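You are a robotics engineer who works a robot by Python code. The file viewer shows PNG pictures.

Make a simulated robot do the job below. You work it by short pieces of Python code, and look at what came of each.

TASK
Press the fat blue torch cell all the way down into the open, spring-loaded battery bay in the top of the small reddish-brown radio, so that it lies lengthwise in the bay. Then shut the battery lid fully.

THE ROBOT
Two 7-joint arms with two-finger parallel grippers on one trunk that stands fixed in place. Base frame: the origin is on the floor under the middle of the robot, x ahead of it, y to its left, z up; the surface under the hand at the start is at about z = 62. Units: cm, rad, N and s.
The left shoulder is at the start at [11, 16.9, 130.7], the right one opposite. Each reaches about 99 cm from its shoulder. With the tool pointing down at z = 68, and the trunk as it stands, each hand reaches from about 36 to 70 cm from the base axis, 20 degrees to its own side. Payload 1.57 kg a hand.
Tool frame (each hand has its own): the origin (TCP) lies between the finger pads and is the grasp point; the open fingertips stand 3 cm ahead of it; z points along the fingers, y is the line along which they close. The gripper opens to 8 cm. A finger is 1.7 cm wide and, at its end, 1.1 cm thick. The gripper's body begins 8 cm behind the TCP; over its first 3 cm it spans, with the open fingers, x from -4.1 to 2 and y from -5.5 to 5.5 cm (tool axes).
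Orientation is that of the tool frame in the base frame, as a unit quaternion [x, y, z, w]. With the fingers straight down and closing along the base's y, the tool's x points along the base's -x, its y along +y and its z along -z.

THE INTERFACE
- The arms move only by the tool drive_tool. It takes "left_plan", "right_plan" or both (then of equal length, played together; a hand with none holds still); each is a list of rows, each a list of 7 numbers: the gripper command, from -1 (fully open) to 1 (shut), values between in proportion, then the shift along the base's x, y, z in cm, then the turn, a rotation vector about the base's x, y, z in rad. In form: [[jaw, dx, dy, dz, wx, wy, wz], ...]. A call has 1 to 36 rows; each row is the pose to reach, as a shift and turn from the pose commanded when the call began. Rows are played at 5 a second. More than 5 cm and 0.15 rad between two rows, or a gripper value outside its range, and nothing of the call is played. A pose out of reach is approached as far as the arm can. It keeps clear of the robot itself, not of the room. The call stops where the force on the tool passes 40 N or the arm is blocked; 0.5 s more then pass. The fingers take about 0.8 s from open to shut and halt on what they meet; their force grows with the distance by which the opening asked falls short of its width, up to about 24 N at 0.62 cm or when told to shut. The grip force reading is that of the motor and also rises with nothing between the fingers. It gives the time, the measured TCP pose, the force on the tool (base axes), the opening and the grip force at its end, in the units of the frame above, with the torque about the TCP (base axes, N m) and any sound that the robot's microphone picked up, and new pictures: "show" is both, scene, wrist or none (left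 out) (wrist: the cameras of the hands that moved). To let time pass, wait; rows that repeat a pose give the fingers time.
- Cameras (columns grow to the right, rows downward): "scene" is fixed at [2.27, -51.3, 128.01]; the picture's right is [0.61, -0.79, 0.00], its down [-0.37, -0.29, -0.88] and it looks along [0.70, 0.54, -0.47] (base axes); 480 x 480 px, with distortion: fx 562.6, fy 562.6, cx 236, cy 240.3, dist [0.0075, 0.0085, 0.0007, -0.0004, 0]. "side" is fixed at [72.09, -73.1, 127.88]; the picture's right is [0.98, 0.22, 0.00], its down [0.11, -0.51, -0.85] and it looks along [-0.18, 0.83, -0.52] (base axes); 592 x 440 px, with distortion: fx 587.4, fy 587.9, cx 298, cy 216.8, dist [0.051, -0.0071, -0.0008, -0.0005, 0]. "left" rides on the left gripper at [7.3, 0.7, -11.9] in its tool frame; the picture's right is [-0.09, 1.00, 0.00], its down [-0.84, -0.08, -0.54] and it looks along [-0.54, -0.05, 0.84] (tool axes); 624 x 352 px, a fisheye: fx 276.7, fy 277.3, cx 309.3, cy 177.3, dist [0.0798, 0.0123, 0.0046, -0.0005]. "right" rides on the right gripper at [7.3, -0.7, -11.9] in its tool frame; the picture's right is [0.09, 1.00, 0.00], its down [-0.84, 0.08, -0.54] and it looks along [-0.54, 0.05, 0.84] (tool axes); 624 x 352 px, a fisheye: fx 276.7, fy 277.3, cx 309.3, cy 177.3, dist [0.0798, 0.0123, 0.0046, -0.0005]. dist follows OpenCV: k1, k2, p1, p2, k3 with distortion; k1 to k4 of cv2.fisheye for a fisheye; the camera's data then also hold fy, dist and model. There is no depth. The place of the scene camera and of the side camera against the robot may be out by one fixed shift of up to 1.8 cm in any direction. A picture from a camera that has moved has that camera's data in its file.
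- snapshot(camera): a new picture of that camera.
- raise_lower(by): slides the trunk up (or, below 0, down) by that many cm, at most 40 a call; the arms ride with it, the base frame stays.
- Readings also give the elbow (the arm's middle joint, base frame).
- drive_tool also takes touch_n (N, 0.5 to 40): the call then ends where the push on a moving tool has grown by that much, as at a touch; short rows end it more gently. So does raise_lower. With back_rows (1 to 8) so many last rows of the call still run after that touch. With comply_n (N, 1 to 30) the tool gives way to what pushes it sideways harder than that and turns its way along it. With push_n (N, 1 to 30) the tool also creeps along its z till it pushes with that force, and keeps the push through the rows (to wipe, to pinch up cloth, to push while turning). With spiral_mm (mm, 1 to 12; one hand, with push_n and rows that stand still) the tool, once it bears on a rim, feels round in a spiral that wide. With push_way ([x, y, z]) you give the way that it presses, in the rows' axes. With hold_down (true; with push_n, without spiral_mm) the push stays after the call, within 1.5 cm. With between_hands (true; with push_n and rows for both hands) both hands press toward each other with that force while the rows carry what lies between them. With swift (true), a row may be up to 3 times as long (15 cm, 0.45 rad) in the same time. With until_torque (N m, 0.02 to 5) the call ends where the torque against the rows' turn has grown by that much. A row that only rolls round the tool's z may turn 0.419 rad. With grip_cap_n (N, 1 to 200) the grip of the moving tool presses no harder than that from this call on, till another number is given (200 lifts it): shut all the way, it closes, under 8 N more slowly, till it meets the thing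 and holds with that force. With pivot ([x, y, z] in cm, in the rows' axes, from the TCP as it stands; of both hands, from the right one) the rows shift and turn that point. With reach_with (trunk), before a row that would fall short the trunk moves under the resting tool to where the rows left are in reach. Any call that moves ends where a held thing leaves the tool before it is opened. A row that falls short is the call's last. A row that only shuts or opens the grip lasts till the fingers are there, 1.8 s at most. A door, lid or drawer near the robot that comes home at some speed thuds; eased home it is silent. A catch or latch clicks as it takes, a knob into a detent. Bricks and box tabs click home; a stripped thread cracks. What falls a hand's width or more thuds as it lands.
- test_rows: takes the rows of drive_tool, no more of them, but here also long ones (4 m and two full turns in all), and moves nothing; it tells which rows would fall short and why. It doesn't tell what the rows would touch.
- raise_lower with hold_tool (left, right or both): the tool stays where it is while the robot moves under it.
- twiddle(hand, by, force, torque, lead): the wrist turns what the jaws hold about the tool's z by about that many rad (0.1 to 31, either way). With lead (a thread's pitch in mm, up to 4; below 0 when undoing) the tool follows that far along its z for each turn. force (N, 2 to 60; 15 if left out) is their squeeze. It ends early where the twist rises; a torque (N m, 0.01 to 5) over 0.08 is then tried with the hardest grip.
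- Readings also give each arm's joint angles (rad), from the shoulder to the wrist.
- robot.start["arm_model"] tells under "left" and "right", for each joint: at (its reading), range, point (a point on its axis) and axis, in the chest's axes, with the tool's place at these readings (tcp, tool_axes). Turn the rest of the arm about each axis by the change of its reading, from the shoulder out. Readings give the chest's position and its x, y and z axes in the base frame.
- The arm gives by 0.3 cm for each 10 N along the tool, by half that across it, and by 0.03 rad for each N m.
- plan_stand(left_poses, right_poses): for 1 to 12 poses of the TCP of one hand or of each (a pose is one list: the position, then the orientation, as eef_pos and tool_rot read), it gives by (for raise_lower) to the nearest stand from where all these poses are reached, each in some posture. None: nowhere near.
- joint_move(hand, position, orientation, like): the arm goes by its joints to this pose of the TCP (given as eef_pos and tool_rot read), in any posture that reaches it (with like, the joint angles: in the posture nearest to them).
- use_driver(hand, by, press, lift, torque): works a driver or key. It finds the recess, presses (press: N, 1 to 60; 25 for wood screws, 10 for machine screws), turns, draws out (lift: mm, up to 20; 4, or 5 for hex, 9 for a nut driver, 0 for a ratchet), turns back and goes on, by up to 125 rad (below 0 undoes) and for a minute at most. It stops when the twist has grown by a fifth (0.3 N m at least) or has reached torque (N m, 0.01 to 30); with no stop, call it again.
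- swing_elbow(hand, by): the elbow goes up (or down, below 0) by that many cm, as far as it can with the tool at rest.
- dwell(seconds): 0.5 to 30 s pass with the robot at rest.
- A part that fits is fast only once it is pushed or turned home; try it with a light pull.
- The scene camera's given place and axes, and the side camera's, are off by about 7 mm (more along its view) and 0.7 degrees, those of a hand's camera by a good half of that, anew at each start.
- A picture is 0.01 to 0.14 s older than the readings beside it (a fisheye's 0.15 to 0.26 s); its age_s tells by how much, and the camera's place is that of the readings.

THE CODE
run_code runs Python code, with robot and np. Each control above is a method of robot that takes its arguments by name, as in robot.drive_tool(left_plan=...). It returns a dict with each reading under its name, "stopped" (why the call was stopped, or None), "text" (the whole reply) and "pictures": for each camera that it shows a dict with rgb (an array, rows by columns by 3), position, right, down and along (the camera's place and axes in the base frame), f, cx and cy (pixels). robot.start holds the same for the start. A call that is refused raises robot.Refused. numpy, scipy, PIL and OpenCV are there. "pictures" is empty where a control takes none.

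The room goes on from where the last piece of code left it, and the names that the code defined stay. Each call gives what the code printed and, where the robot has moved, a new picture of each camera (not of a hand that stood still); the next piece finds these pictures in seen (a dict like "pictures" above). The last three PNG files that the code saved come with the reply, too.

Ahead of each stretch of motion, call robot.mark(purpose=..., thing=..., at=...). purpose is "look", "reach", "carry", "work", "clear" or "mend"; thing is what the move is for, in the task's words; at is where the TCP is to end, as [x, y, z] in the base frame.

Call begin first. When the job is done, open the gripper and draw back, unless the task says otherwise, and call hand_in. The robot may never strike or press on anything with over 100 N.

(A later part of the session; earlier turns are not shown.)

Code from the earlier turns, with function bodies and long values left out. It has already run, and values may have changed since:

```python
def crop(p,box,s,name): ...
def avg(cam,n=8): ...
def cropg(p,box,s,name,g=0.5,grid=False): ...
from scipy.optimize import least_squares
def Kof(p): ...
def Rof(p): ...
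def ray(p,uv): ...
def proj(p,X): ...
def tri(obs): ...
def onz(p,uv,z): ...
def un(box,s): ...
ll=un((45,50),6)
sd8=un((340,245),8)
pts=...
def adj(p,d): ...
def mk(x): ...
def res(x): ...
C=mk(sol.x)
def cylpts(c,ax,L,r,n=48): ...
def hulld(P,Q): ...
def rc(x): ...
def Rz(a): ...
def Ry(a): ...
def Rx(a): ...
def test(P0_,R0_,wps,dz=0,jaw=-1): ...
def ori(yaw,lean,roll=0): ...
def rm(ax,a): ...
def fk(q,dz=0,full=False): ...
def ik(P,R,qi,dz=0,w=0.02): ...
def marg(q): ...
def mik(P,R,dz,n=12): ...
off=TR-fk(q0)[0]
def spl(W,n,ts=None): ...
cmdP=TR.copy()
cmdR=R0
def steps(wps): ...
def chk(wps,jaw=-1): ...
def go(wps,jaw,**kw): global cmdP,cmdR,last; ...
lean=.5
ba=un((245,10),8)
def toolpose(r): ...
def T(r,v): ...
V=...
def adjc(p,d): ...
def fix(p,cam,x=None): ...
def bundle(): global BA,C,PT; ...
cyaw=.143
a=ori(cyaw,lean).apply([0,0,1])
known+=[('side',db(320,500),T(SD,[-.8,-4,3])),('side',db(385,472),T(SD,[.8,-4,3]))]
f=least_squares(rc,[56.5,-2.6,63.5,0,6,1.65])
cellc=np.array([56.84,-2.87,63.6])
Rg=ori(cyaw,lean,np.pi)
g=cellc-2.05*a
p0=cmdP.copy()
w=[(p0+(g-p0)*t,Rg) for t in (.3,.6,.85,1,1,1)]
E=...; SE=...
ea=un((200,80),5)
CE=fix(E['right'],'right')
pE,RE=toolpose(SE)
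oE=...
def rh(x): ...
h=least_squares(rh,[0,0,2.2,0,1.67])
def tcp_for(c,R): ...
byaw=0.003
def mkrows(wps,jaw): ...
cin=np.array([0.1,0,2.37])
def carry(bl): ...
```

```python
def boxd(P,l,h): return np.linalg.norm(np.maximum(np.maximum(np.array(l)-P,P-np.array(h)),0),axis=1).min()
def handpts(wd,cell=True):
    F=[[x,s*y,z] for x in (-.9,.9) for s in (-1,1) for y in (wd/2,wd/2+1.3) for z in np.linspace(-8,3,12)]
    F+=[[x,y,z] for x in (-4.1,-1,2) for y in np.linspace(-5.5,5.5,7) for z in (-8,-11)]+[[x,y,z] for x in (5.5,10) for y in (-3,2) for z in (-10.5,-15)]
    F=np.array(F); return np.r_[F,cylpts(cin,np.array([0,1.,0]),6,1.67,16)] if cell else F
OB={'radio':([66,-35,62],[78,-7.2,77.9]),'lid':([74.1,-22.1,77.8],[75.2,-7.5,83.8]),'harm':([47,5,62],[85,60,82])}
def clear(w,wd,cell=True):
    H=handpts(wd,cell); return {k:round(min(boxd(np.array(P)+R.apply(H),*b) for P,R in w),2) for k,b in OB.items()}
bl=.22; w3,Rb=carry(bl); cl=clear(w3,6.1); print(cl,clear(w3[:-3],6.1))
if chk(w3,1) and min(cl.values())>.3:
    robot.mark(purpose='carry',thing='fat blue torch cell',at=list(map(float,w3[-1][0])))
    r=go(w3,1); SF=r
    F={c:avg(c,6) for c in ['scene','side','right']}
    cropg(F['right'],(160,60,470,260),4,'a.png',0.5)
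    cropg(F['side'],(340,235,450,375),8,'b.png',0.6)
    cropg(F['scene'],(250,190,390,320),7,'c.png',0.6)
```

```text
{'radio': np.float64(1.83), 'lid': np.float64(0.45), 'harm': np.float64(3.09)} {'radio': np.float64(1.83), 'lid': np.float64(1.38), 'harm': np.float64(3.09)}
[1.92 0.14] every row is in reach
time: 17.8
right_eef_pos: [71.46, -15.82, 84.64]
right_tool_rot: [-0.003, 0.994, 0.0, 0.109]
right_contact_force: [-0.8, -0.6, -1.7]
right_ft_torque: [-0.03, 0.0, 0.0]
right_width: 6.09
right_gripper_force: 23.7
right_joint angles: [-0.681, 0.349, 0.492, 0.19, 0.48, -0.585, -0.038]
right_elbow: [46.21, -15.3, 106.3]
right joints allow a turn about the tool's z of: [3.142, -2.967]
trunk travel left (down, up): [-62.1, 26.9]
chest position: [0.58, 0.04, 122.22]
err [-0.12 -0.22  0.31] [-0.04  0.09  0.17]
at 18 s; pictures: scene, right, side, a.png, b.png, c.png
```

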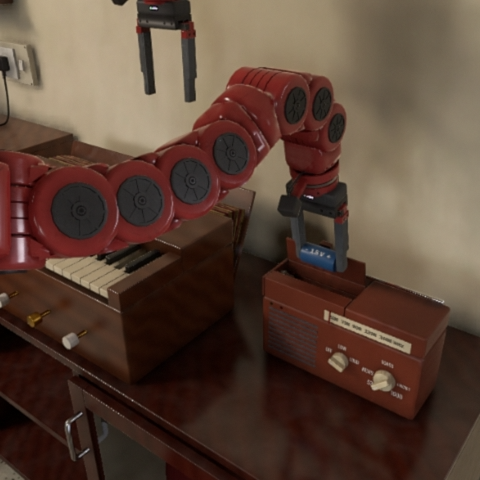

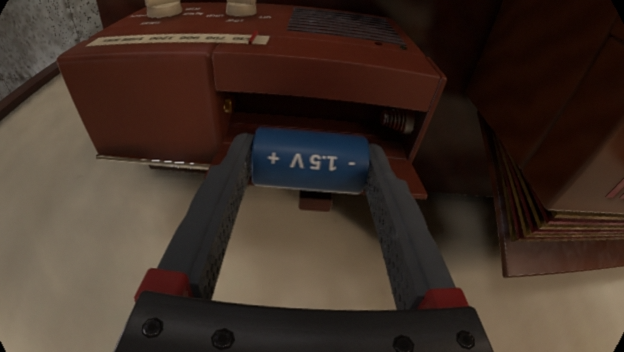

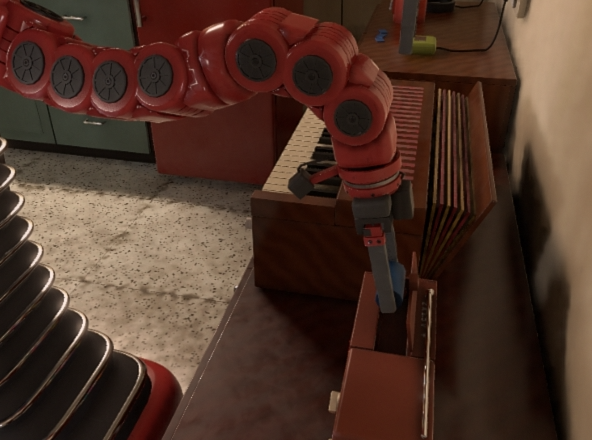

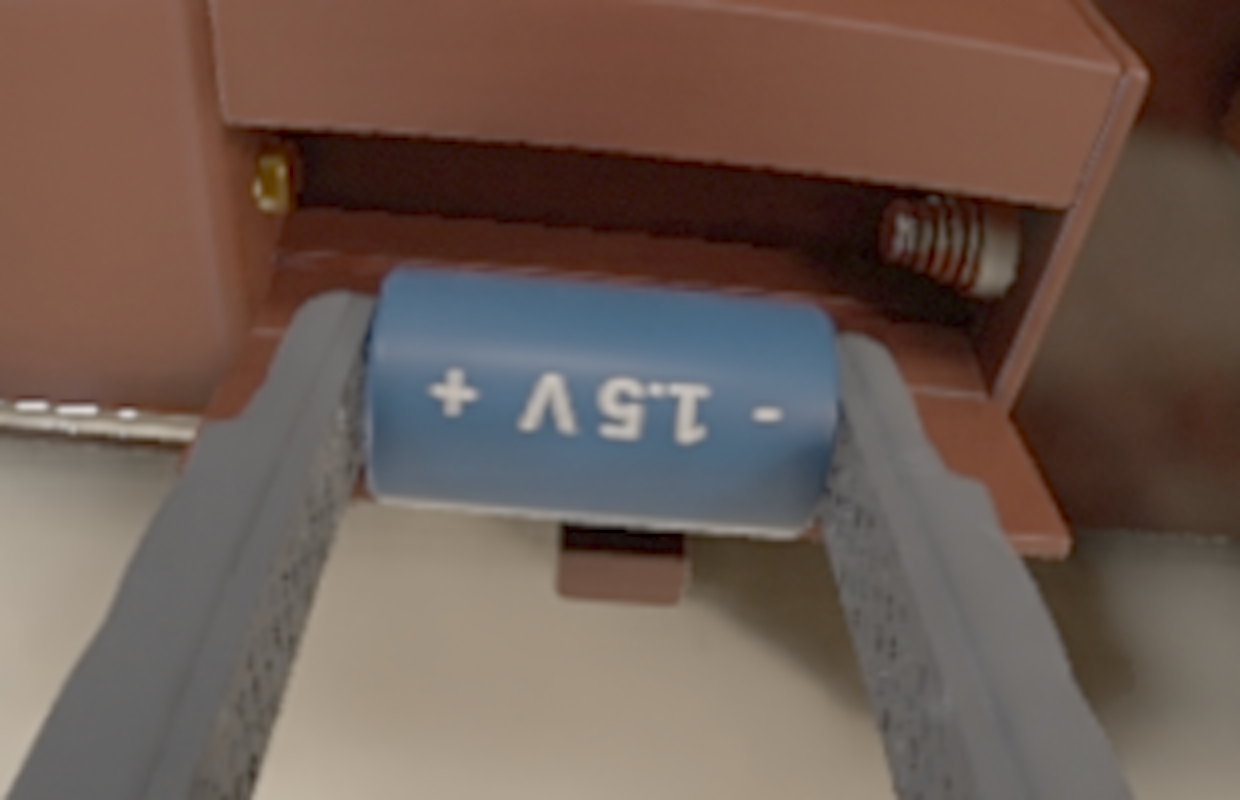

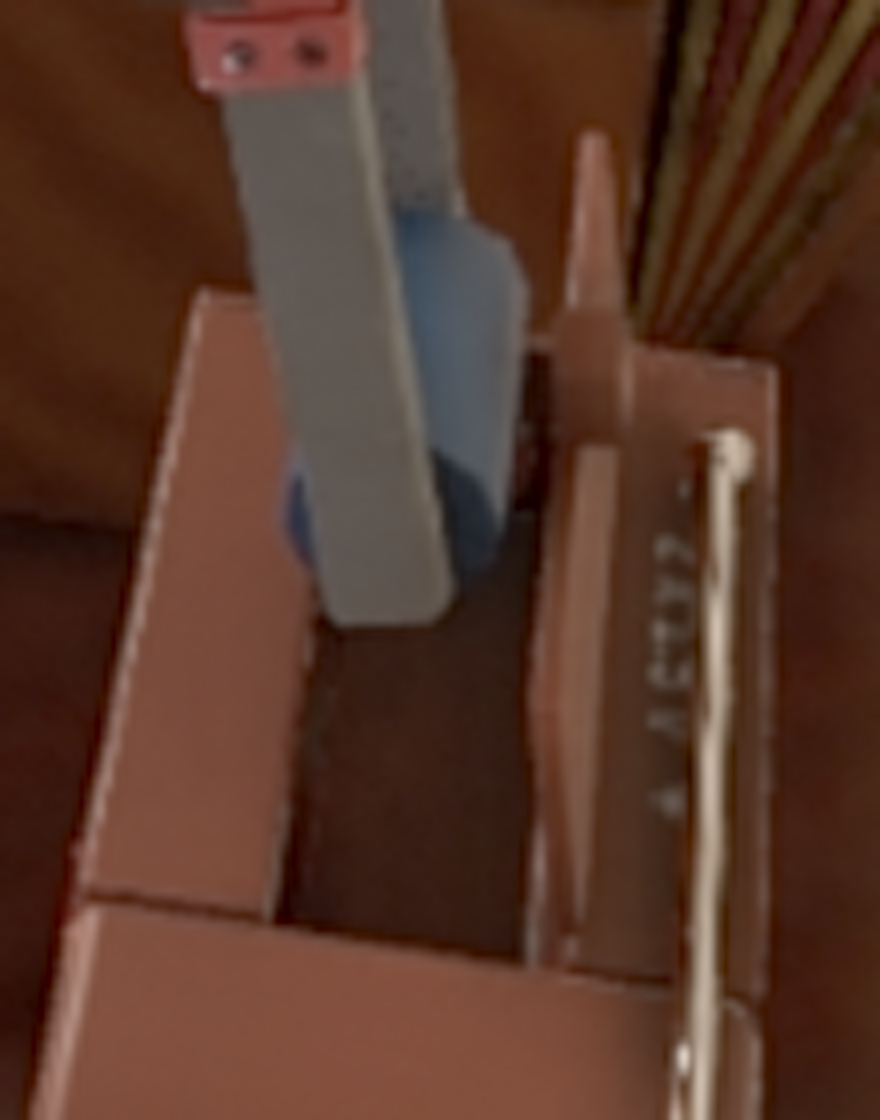

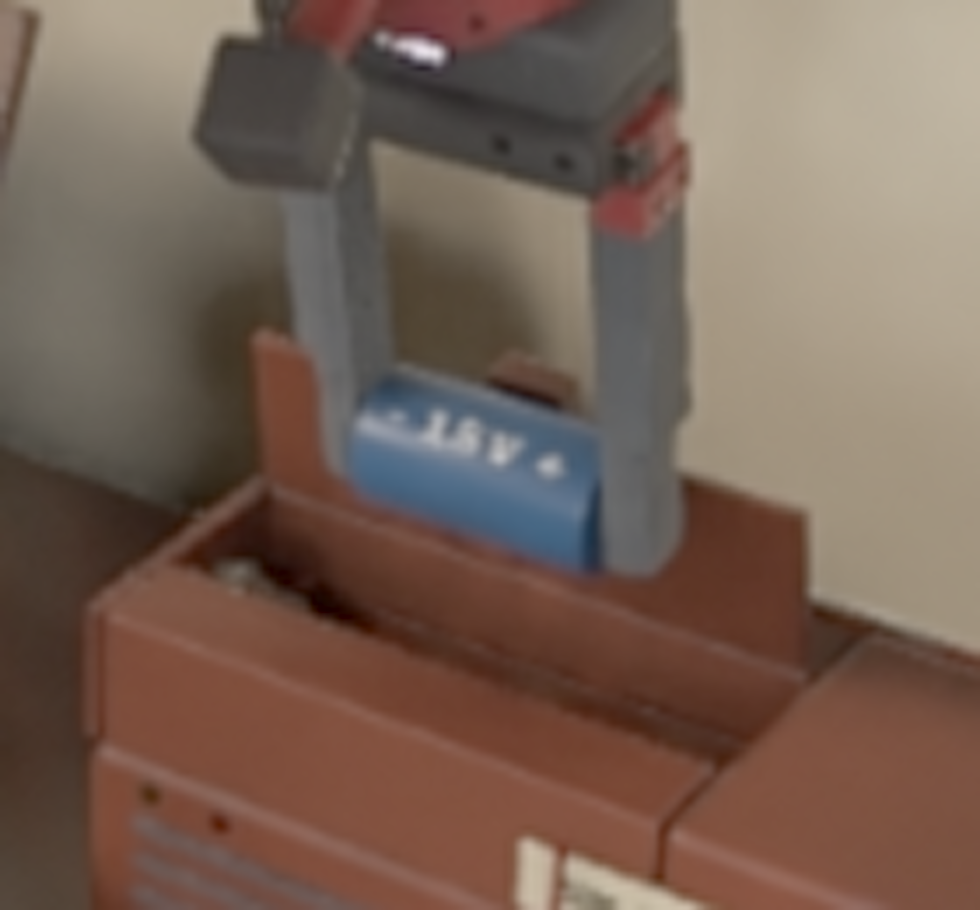

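```python
fa=un((160,60),4); fb=un((340,235),8); fc=un((250,190),7)
V['rF']=(F['right'],'right')
pts['bayFR']['rF']=fa(224,124); pts['bayFL']['rF']=fa(1066,209); pts['FL']['rF']=fa(1149,73); pts['lidTL']['rF']=fa(1070,550); pts['bayBL']['rF']=fa(990,395)
pts['spring']['rF']=fa(897,235); pts['bayFR']['scene']=fc(715,765); pts['bayBL']['scene']=fc(272,487)
pts['plus']={'rF':fa(283,182),'left':ll(455,374),'rB':ba(472,280)}
pts['antR']['rF']=(97.5,157)
known+=[('side',fb(388,627),T(SF,[0,-4.0,3]))]
bundle()
pF,RF=toolpose(SF); print('cell by arm',pF+RF.apply(cin))
oF={'side':[fb(*q) for q in [(283,515),(295,560),(480,572),(503,525),(527,300),(510,245),(430,210)]],'scene':[fc(*q) for q in [(395,368),(590,424),(352,470),(365,497),(470,535),(580,574)]]}
def rf(x):
    X=cylpts(x[:3],np.array([-x[3],1,0]),5.85,1.67); return np.concatenate([hulld(proj(C[c],X),o) for c,o in oF.items()])
h=least_squares(rf,[72,-15.8,82.3,0]); print('cell by fixed cams',h.x,h.cost)
for uv in [fa(305,207),fa(830,255),fa(278,258),fa(850,302),fa(255,333),fa(975,393)]:
    o,d=ray(C['rF'],uv); print([ (o+d*(x-o[0])/d[0]) for x in (75,74.8,74.6)])
```

```text
43.04092541541673 [ 0.72 -0.88 -0.34]
[[ 0.12  0.35  0.22 -0.2  -0.06  0.85]
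 [-0.   -0.22 -0.23 -0.27  0.33 -0.08]
 [-0.25 -0.05 -0.17  0.11 -0.07  0.03]
 [ 0.14 -0.43  0.6  -0.06 -0.07  0.01]]
FL [68.08 -7.14 77.76] [0.52 0.19 0.18 1.11 0.22]
BL [78.01 -7.28 77.88] [0.26 0.34]
FR [ 68.34 -34.84  77.38] [0.36 0.21 0.32]
seamF [ 68.22 -22.17  77.62] [0.82 0.91 0.82 0.67 0.9 ]
bayFR [ 70.93 -22.04  77.55] [0.48 0.5  0.49 0.26 0.31]
bayFL [70.91 -7.57 77.63] [0.86 0.28 0.72 0.17 0.43 0.27]
lidTL [74.45 -7.51 82.37] [0.31 0.5  0.36 0.85 0.18 0.06]
lidTR [ 74.42 -21.99  82.38] [0.27 0.29 1.13 0.28]
tab [ 74.63 -14.97  83.56] [0.33 1.51 0.29 1.54 0.36]
antL [ 77.21 -10.96  78.87] [0.38 0.34 0.31]
antR [ 77.09 -33.88  78.59] [0.44 0.55 1.28 0.41 1.09]
botFR [ 68.66 -34.86  61.9 ] [0.33 0.4 ]
botFL [68.15 -7.57 62.2 ] [0.41 0.77 0.36]
cell+ [56.57 -1.05 65.19] [0.39 0.98 0.21 1.15 1.22]
cell- [57.16 -4.91 65.14] [0.1  0.57 0.35 0.99 1.6 ]
bayBL [75.09 -7.67 77.82] [0.33 0.66 0.3  0.67 0.24]
spring [72.87 -9.86 76.09] [1.78 1.9  0.89 0.22 0.49]
plus [ 73.   -21.63  75.94] [0.22 0.46 0.29]
[('scene', [-0.8, -0.5]), ('scene', [0.9, -0.0]), ('side', [0.3, 0.2]), ('side', [0.4, 0.9]), ('scene', [-0.5, 0.8]), ('side', [0.4, 0.5]), ('rB', [-0.3, 1.5]), ('rB', [-0.2, 1.0]), ('rB', [-0.1, 2.3]), ('rB', [0.0, 1.3]), ('side', [-0.3, 0.5]), ('side', [-0.0, -0.5]), ('side', [0.3, -0.1]), ('scene', [0.2, -0.2]), ('scene', [-0.2, -0.1]), ('scene', [-1.0, 0.9]), ('side', [0.4, 0.5]), ('side', [1.2, -0.2]), ('side', [-0.0, 0.9])]
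cell by arm [ 71.88 -15.82  82.3 ]
cell by fixed cams [ 72.   -15.67  82.52  -0.01] 1.1507467789422787
[array([ 75.  , -21.86,  73.65]), array([ 74.8 , -21.78,  73.96]), array([ 74.6 , -21.69,  74.27])]
[array([ 75.  , -10.39,  73.71]), array([ 74.8 , -10.48,  74.01]), array([ 74.6 , -10.57,  74.32])]
[array([ 75.  , -21.97,  75.61]), array([ 74.8 , -21.89,  75.89]), array([ 74.6 , -21.8 ,  76.17])]
[array([ 75.  , -10.2 ,  75.39]), array([ 74.8 , -10.29,  75.67]), array([ 74.6 , -10.38,  75.96])]
[array([ 75.  , -21.82,  78.05]), array([ 74.8 , -21.73,  78.29]), array([ 74.6 , -21.65,  78.53])]
[array([75.  , -8.03, 77.93]), array([74.8 , -8.15, 78.18]), array([74.6 , -8.27, 78.42])]
at 18 s; pictures: none, as the robot has not moved
```

```python
cs=[[72.3,-15.55,81.1],[72.65,-15.5,80.1],[72.88,-15.5,79.2],[72.95,-15.5,78.4]]+[[72.95,-15.5,z] for z in np.arange(78,74.9,-.35)]
w=[(tcp_for(c,Rb),Rb) for c in cs]
if chk(w,1):
    robot.mark(purpose='carry',thing='fat blue torch cell',at=list(map(float,tcp_for([72.95,-15.5,75.8],Rb))))
    r=go(w,1,touch_n=6); print('cell',T(r,cin))
    G={c:avg(c,4) for c in ['scene','side','right']}
    cropg(G['right'],(160,40,470,260),4,'a.png',0.5)
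    cropg(G['side'],(340,235,450,375),8,'b.png',0.6)
    cropg(G['scene'],(250,190,390,320),7,'c.png',0.6)
```

```text
[1.06 0.  ] every row is in reach
time: 21.5
right_eef_pos: [72.31, -15.73, 77.66]
right_tool_rot: [-0.004, 0.994, -0.001, 0.11]
right_contact_force: [0.5, -0.7, -2.0]
right_ft_torque: [0.02, -0.04, -0.01]
right_width: 6.09
right_gripper_force: 23.7
right_joint angles: [-0.616, 0.356, 0.408, 0.129, 0.377, -0.499, -0.084]
right_elbow: [46.84, -14.64, 103.55]
right joints allow a turn about the tool's z of: [3.142, -2.967]
trunk travel left (down, up): [-62.1, 26.9]
chest position: [0.59, 0.04, 122.22]
err [-0.22 -0.23  0.13] [-0.16 -0.02  0.27]
cell [ 72.73 -15.73  75.33]
at 22 s; pictures: scene, right, side, a.png, b.png, c.png
```

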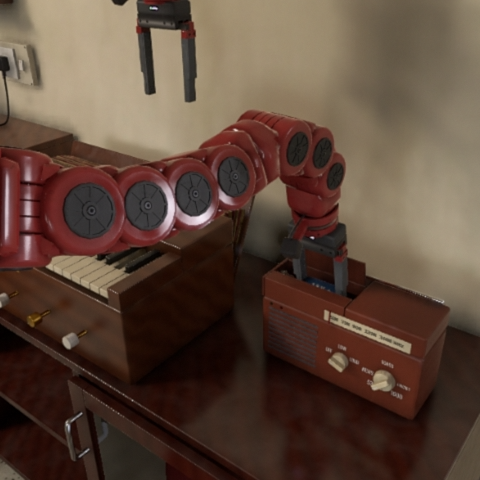

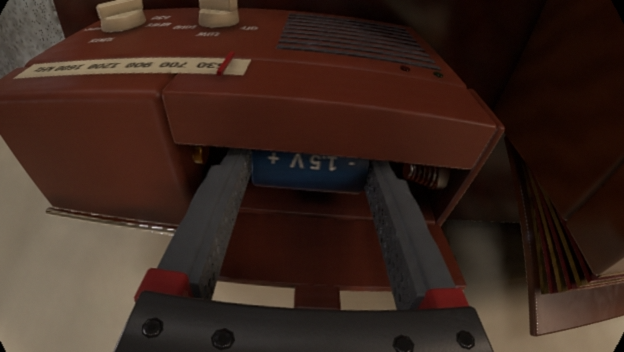

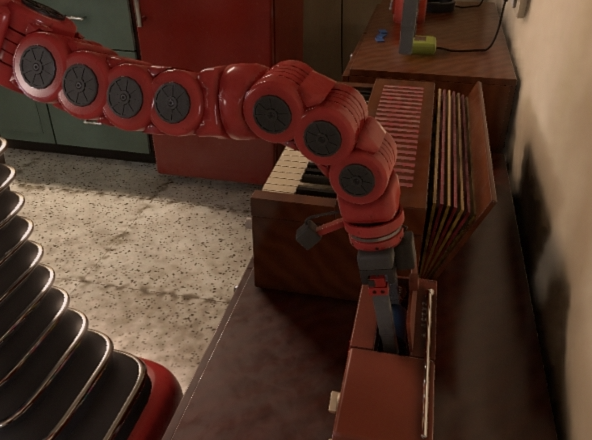

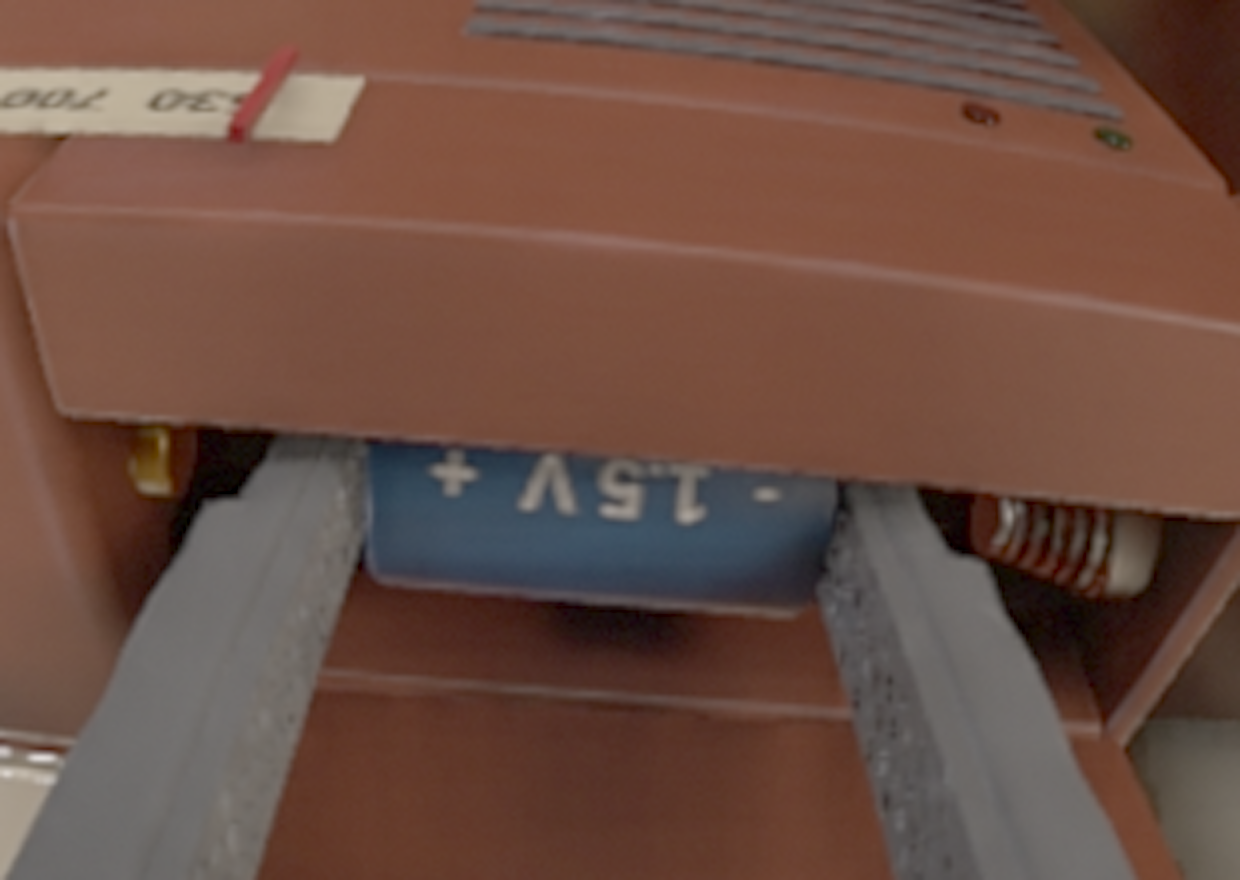

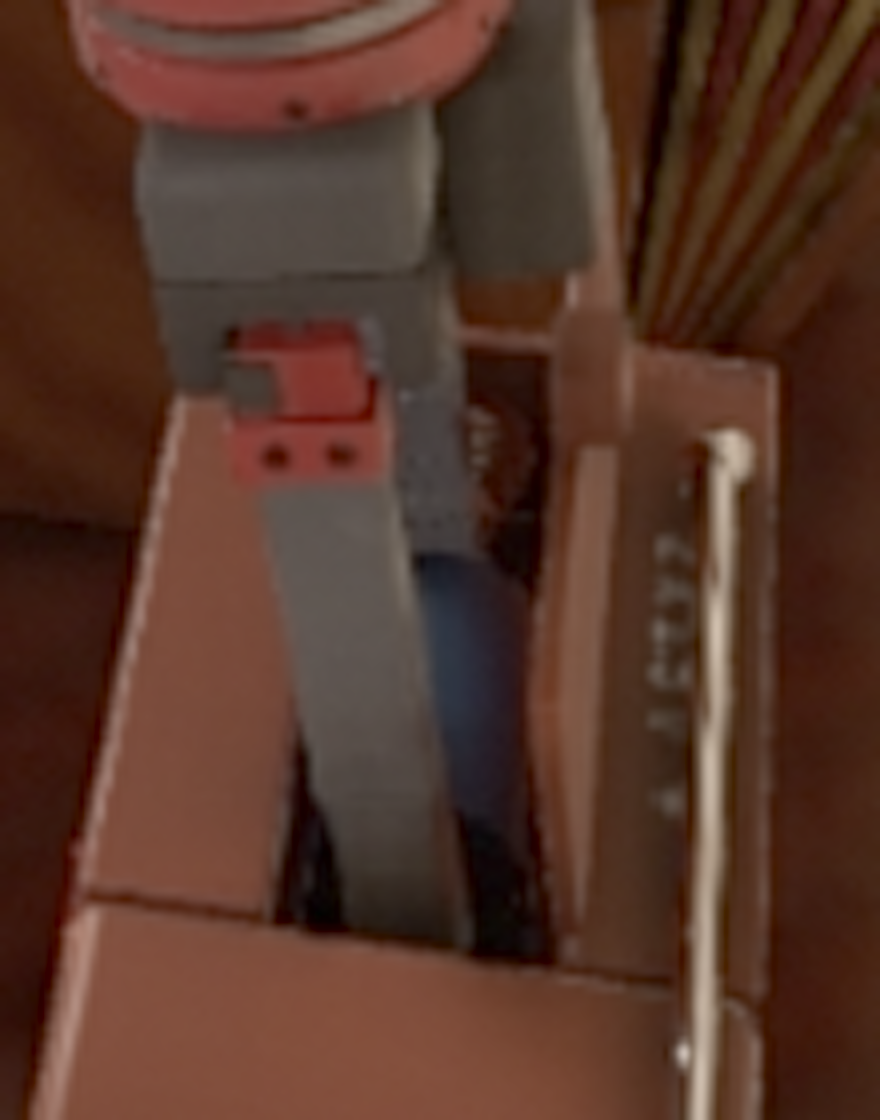

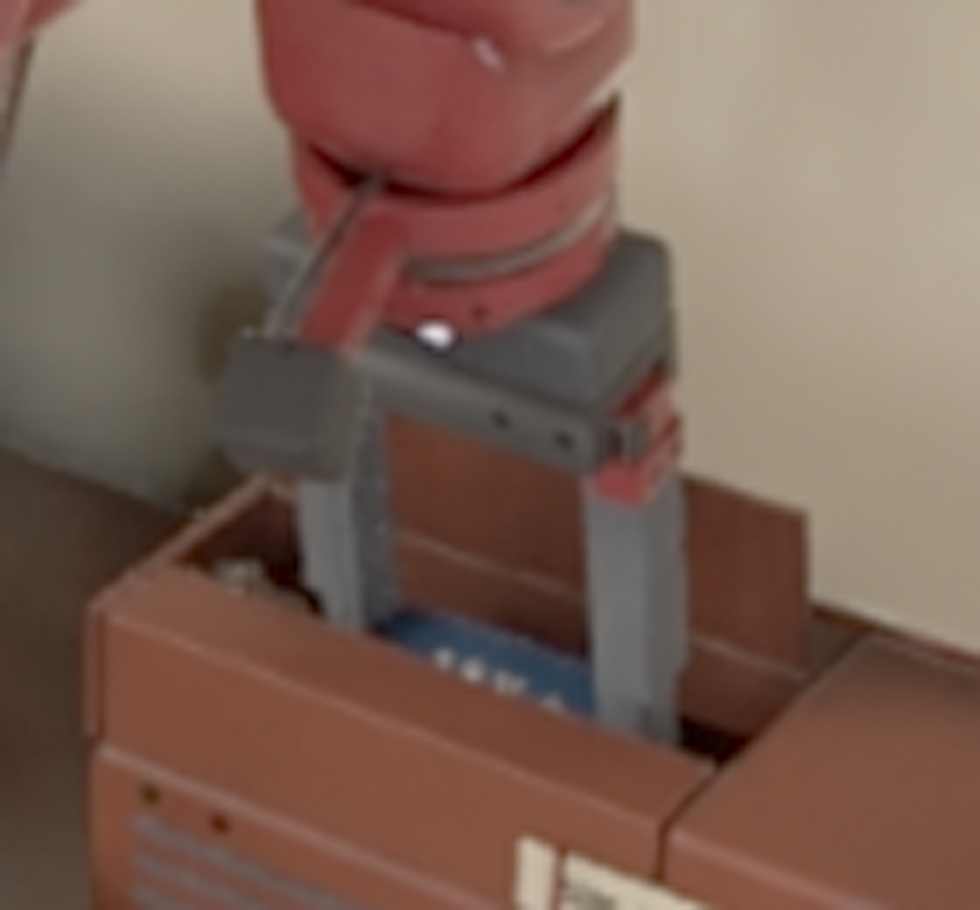

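```python
SG=r
w=[(tcp_for([73.03,-15.5,z],Rb),Rb) for z in np.arange(75.05,73.6,-.15)]
if chk(w,1):
    robot.mark(purpose='work',thing='fat blue torch cell',at=list(map(float,tcp_for([73.0,-15.5,74.9],Rb))))
    r=go(w,1,touch_n=12); print('cell',T(r,cin)); SH=r
    H={c:avg(c,4) for c in ['scene','side','right']}
    cropg(H['right'],(160,40,470,260),4,'a.png',0.5)
    cropg(H['side'],(340,235,450,375),8,'b.png',0.6)
    cropg(H['scene'],(250,190,390,320),7,'c.png',0.6)
```

```text
[0.17 0.  ] every row is in reach
time: 23.3
right_eef_pos: [72.52, -15.6, 77.72]
right_tool_rot: [-0.003, 0.994, -0.001, 0.113]
right_contact_force: [0.4, 0.3, 0.6]
right_ft_torque: [0.05, -0.01, -0.03]
right_width: 6.09
right_gripper_force: 24.4
right_joint angles: [-0.611, 0.36, 0.403, 0.126, 0.37, -0.494, -0.087]
right_elbow: [47.12, -13.99, 103.64]
right joints allow a turn about the tool's z of: [3.142, -2.967]
trunk travel left (down, up): [-62.1, 26.9]
chest position: [0.56, 0.05, 122.21]
stopped in row 6 (right hand): the force on the tool changed by as much as was asked; the commanded pose now lies on the row's line, as far along as the tool got
err [-0.09 -0.1   1.69] [-0.15 -0.37  0.16]
cell [ 72.95 -15.6   75.39]
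at 23 s; pictures: scene, side, a.png, b.png, c.png
```

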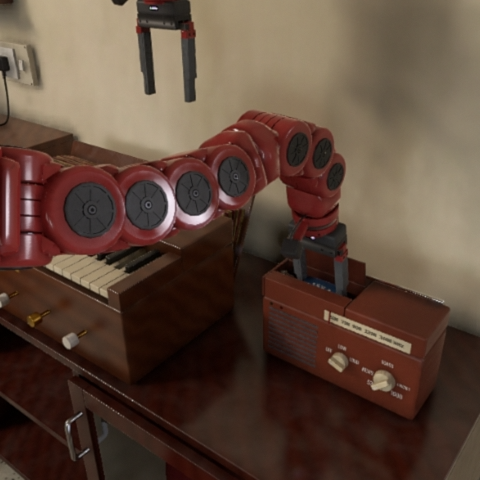

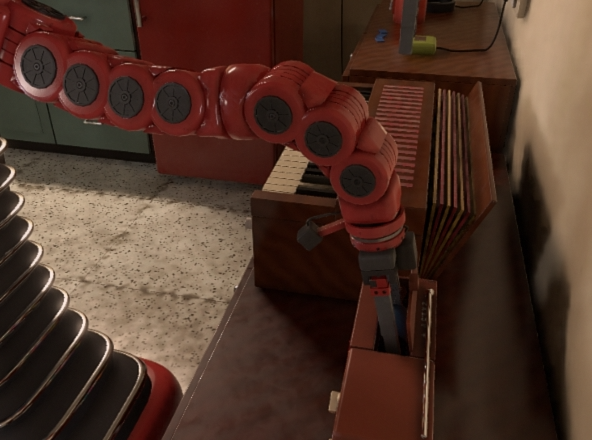

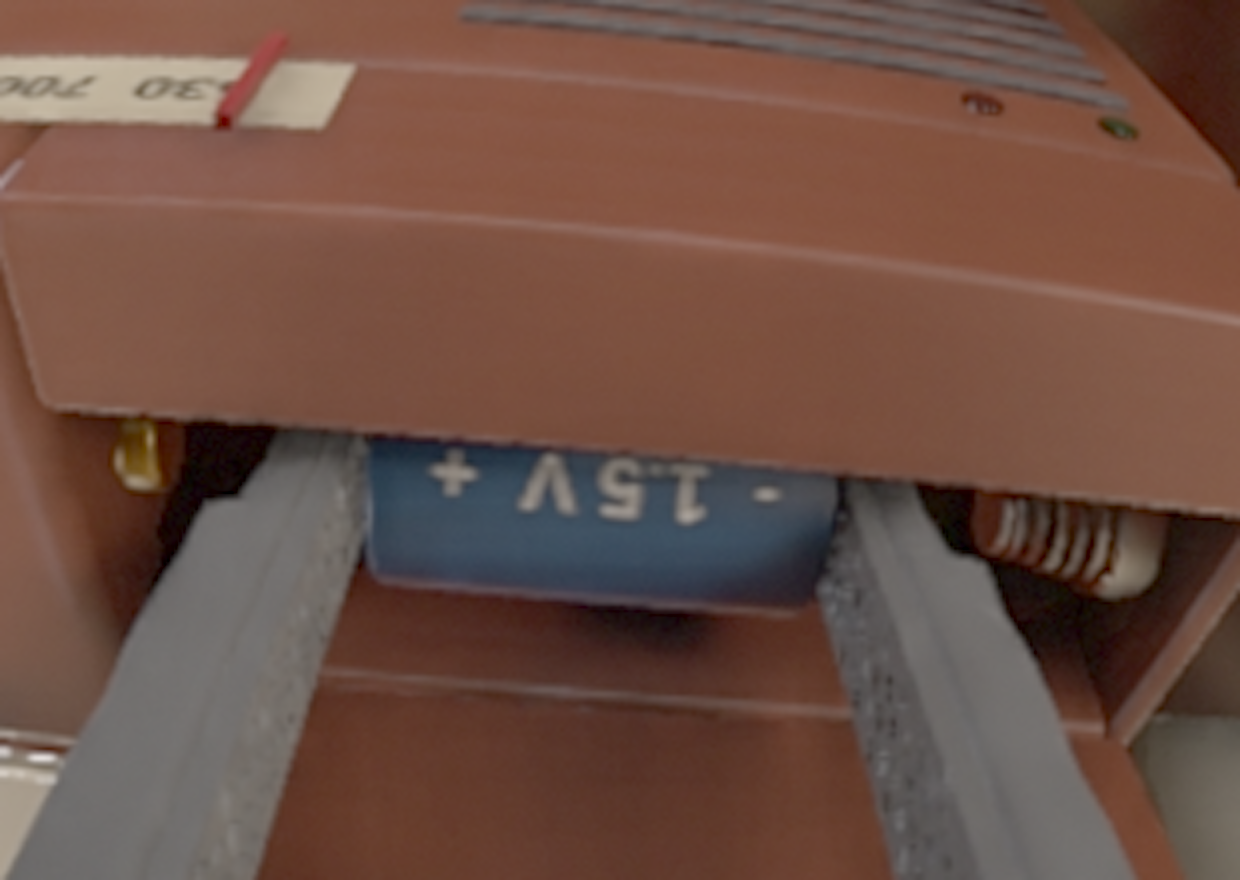

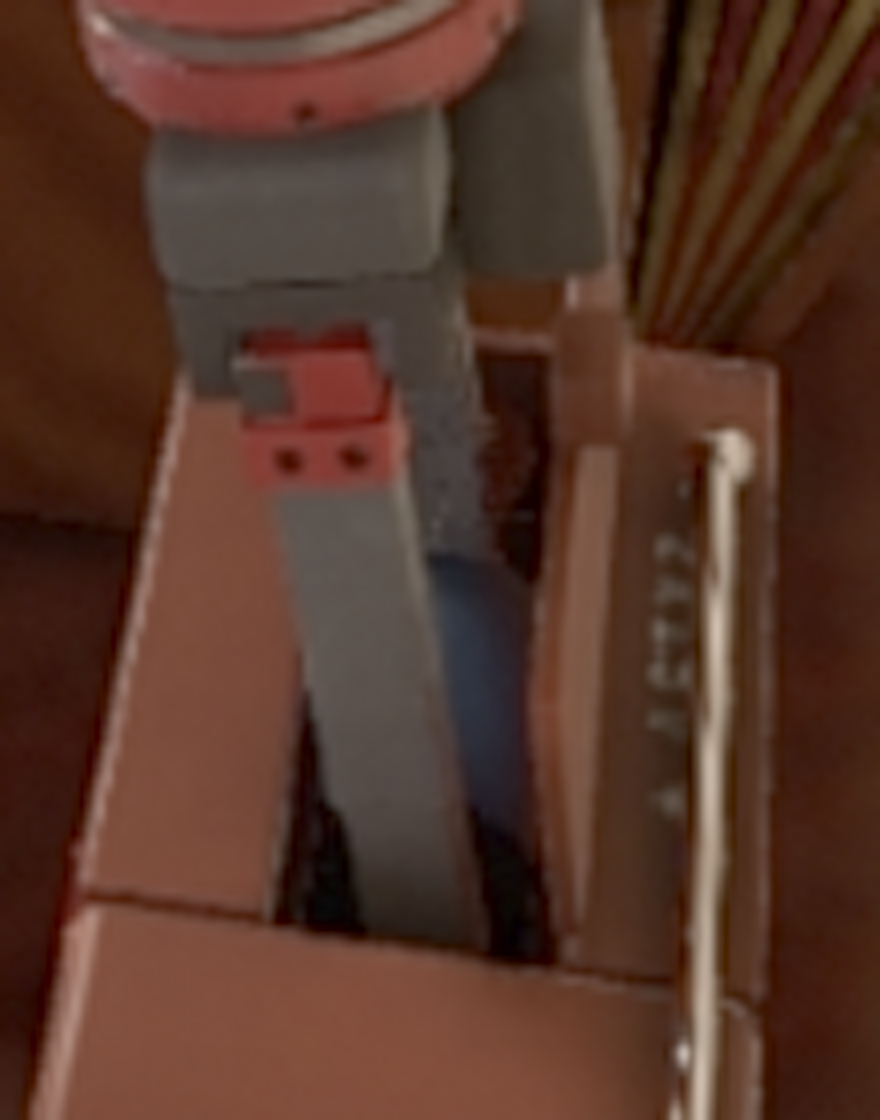

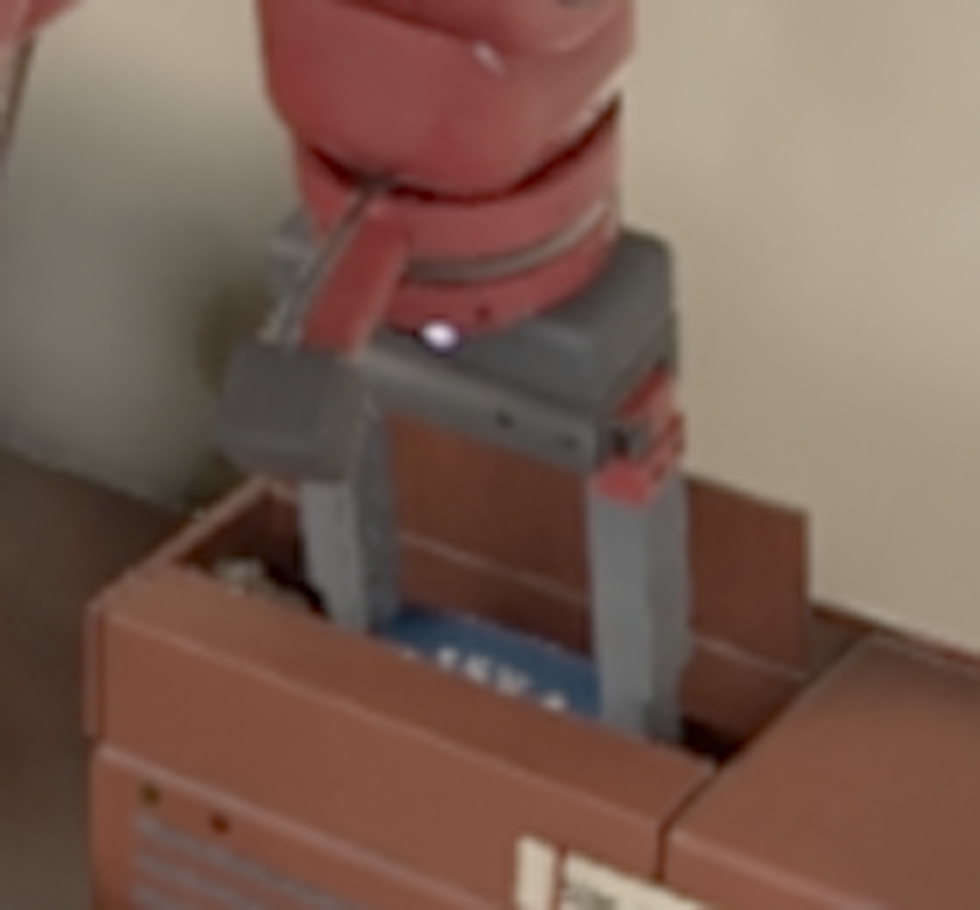

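```python
def ony(p,uv,y):
    o,d=ray(p,uv); return o+d*(y-o[1])/d[1]
print('floor at far wall',ony(C['side'],sd8(385,421),-7.6),ony(C['side'],sd8(525,433),-7.6))
print('floor at near wall',ony(C['left'],ll(470,345),-22.05),ony(C['left'],ll(490,402),-22.05))
print('floor corner',tri([(C['rF'],fa(305,207)),(C['left'],ll(492,408))]))
ha=un((160,40),4); CH=fix(H['right'],'right')
ob={'bayFR':ha(47,408),'bayBL':ha(1108,725),'lidTL':(465,288),'bayFL':(473,169),'FL':(505,126)}
s=least_squares(lambda d:np.concatenate([proj(CH,PT[k]-d)[0]-uv for k,uv in ob.items()]),np.zeros(3),loss='soft_l1')
print('hand offset',s.x,s.fun,'cell',T(SH,cin)+s.x)
cropg(H['right'],(380,90,530,310),5,'a.png',0.5)
```

```text
floor at far wall [71.7  -7.6  74.02] [74.14 -7.6  74.19]
floor at near wall [ 72.5  -22.05  74.3 ] [ 74.41 -22.05  74.33]
floor corner (array([ 74.41, -21.63,  74.73]), array([0.11, 0.11]))
hand offset [-0.16 -0.01  0.12] [ 0.51 -0.92 -1.17  0.3   0.35  0.58 -3.51 -0.21  1.28  0.17] cell [ 72.8  -15.61  75.51]
at 23 s; pictures: a.png
```

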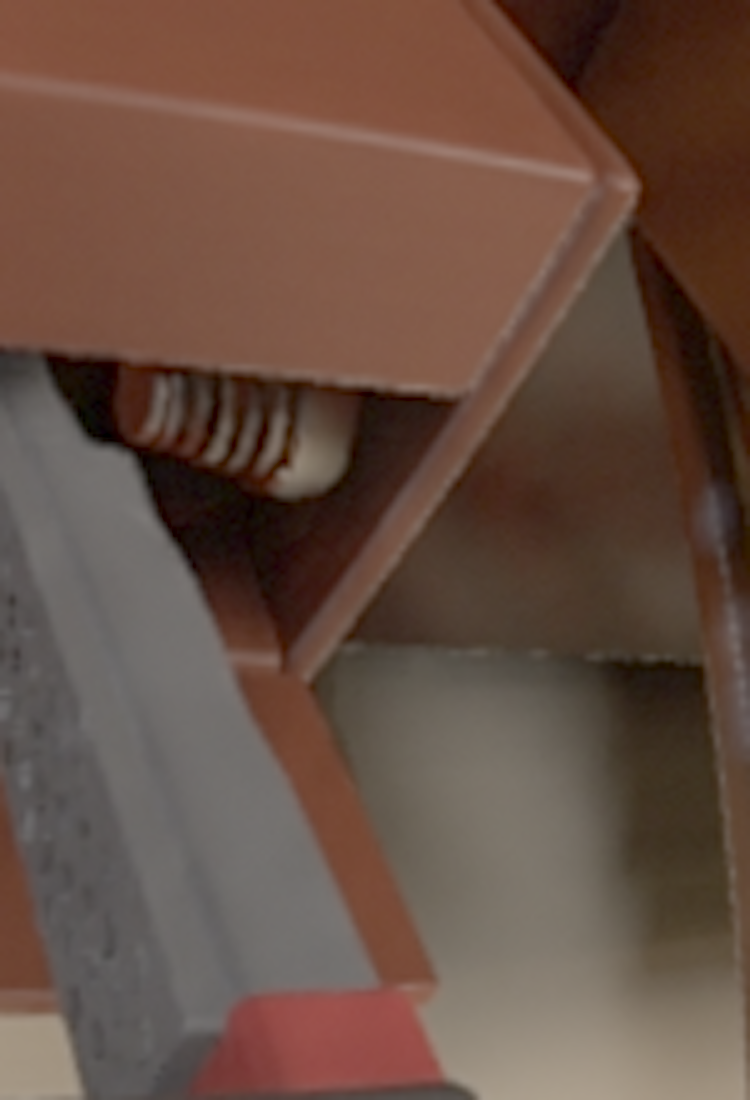

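```python
cmdP=tcp_for([73.03,-15.5,75.3],Rb); cmdR=Rb
kk=np.array([.85,0,3.0])
def tk(x,z,R=None,y=-15.0):
    R=Rb if R is None else R; return (np.array([x,y,z])-R.apply(kk),R)
p0=cmdP.copy()
wc=[(p0,Rb),(p0+[-.05,0,1],Rb),(p0+[-.2,0,2.8],Rb),(p0+[-.35,.1,4.8],Rb),(p0+[-.45,.3,6.6],Rb)]
print(wc[-1][0]+Rb.apply(kk))
wr=[tk(71.9,82.6),tk(72.7,83.5),tk(74.1,83.8),tk(75.4,83.5),tk(75.9,82.5),tk(75.8,81.5)]
Hx,Hz=75.25,77.95
def arc(ph,r=3.5,t=.2): ph=np.radians(ph); return tk(Hx-r*np.sin(ph)+t*np.cos(ph),Hz+r*np.cos(ph)+t*np.sin(ph))
wa=[arc(p) for p in range(10,91,10)]
if chk(wc+wr+wa,-.7):
    robot.mark(purpose='clear',thing='fat blue torch cell',at=list(map(float,wc[-1][0])))
    r=go(wc,-.7); SI=r
    I={c:avg(c,4) for c in ['scene','side','right']}
    cropg(I['right'],(160,40,470,260),4,'a.png',0.5)
    cropg(I['side'],(340,235,450,375),8,'b.png',0.6)
    cropg(I['scene'],(250,190,390,320),7,'c.png',0.6)
```

```text
[ 71.99 -15.2   81.12]
[2.01 0.  ] every row is in reach
time: 25.0
right_eef_pos: [72.02, -15.4, 84.12]
right_tool_rot: [-0.004, 0.994, 0.002, 0.11]
right_contact_force: [1.1, -0.3, -0.1]
right_ft_torque: [0.05, 0.05, 0.01]
right_width: 6.78
right_gripper_force: 0.2
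right_joint angles: [-0.646, 0.356, 0.461, 0.185, 0.44, -0.578, -0.044]
right_elbow: [46.45, -15.08, 106.39]
right joints allow a turn about the tool's z of: [3.142, -2.967]
trunk travel left (down, up): [-62.1, 26.9]
chest position: [0.57, 0.04, 122.22]
err [-0.14 -0.2  -0.11] [ 0.18 -0.02  0.31]
at 25 s; pictures: scene, right, side, a.png, b.png, c.png
```

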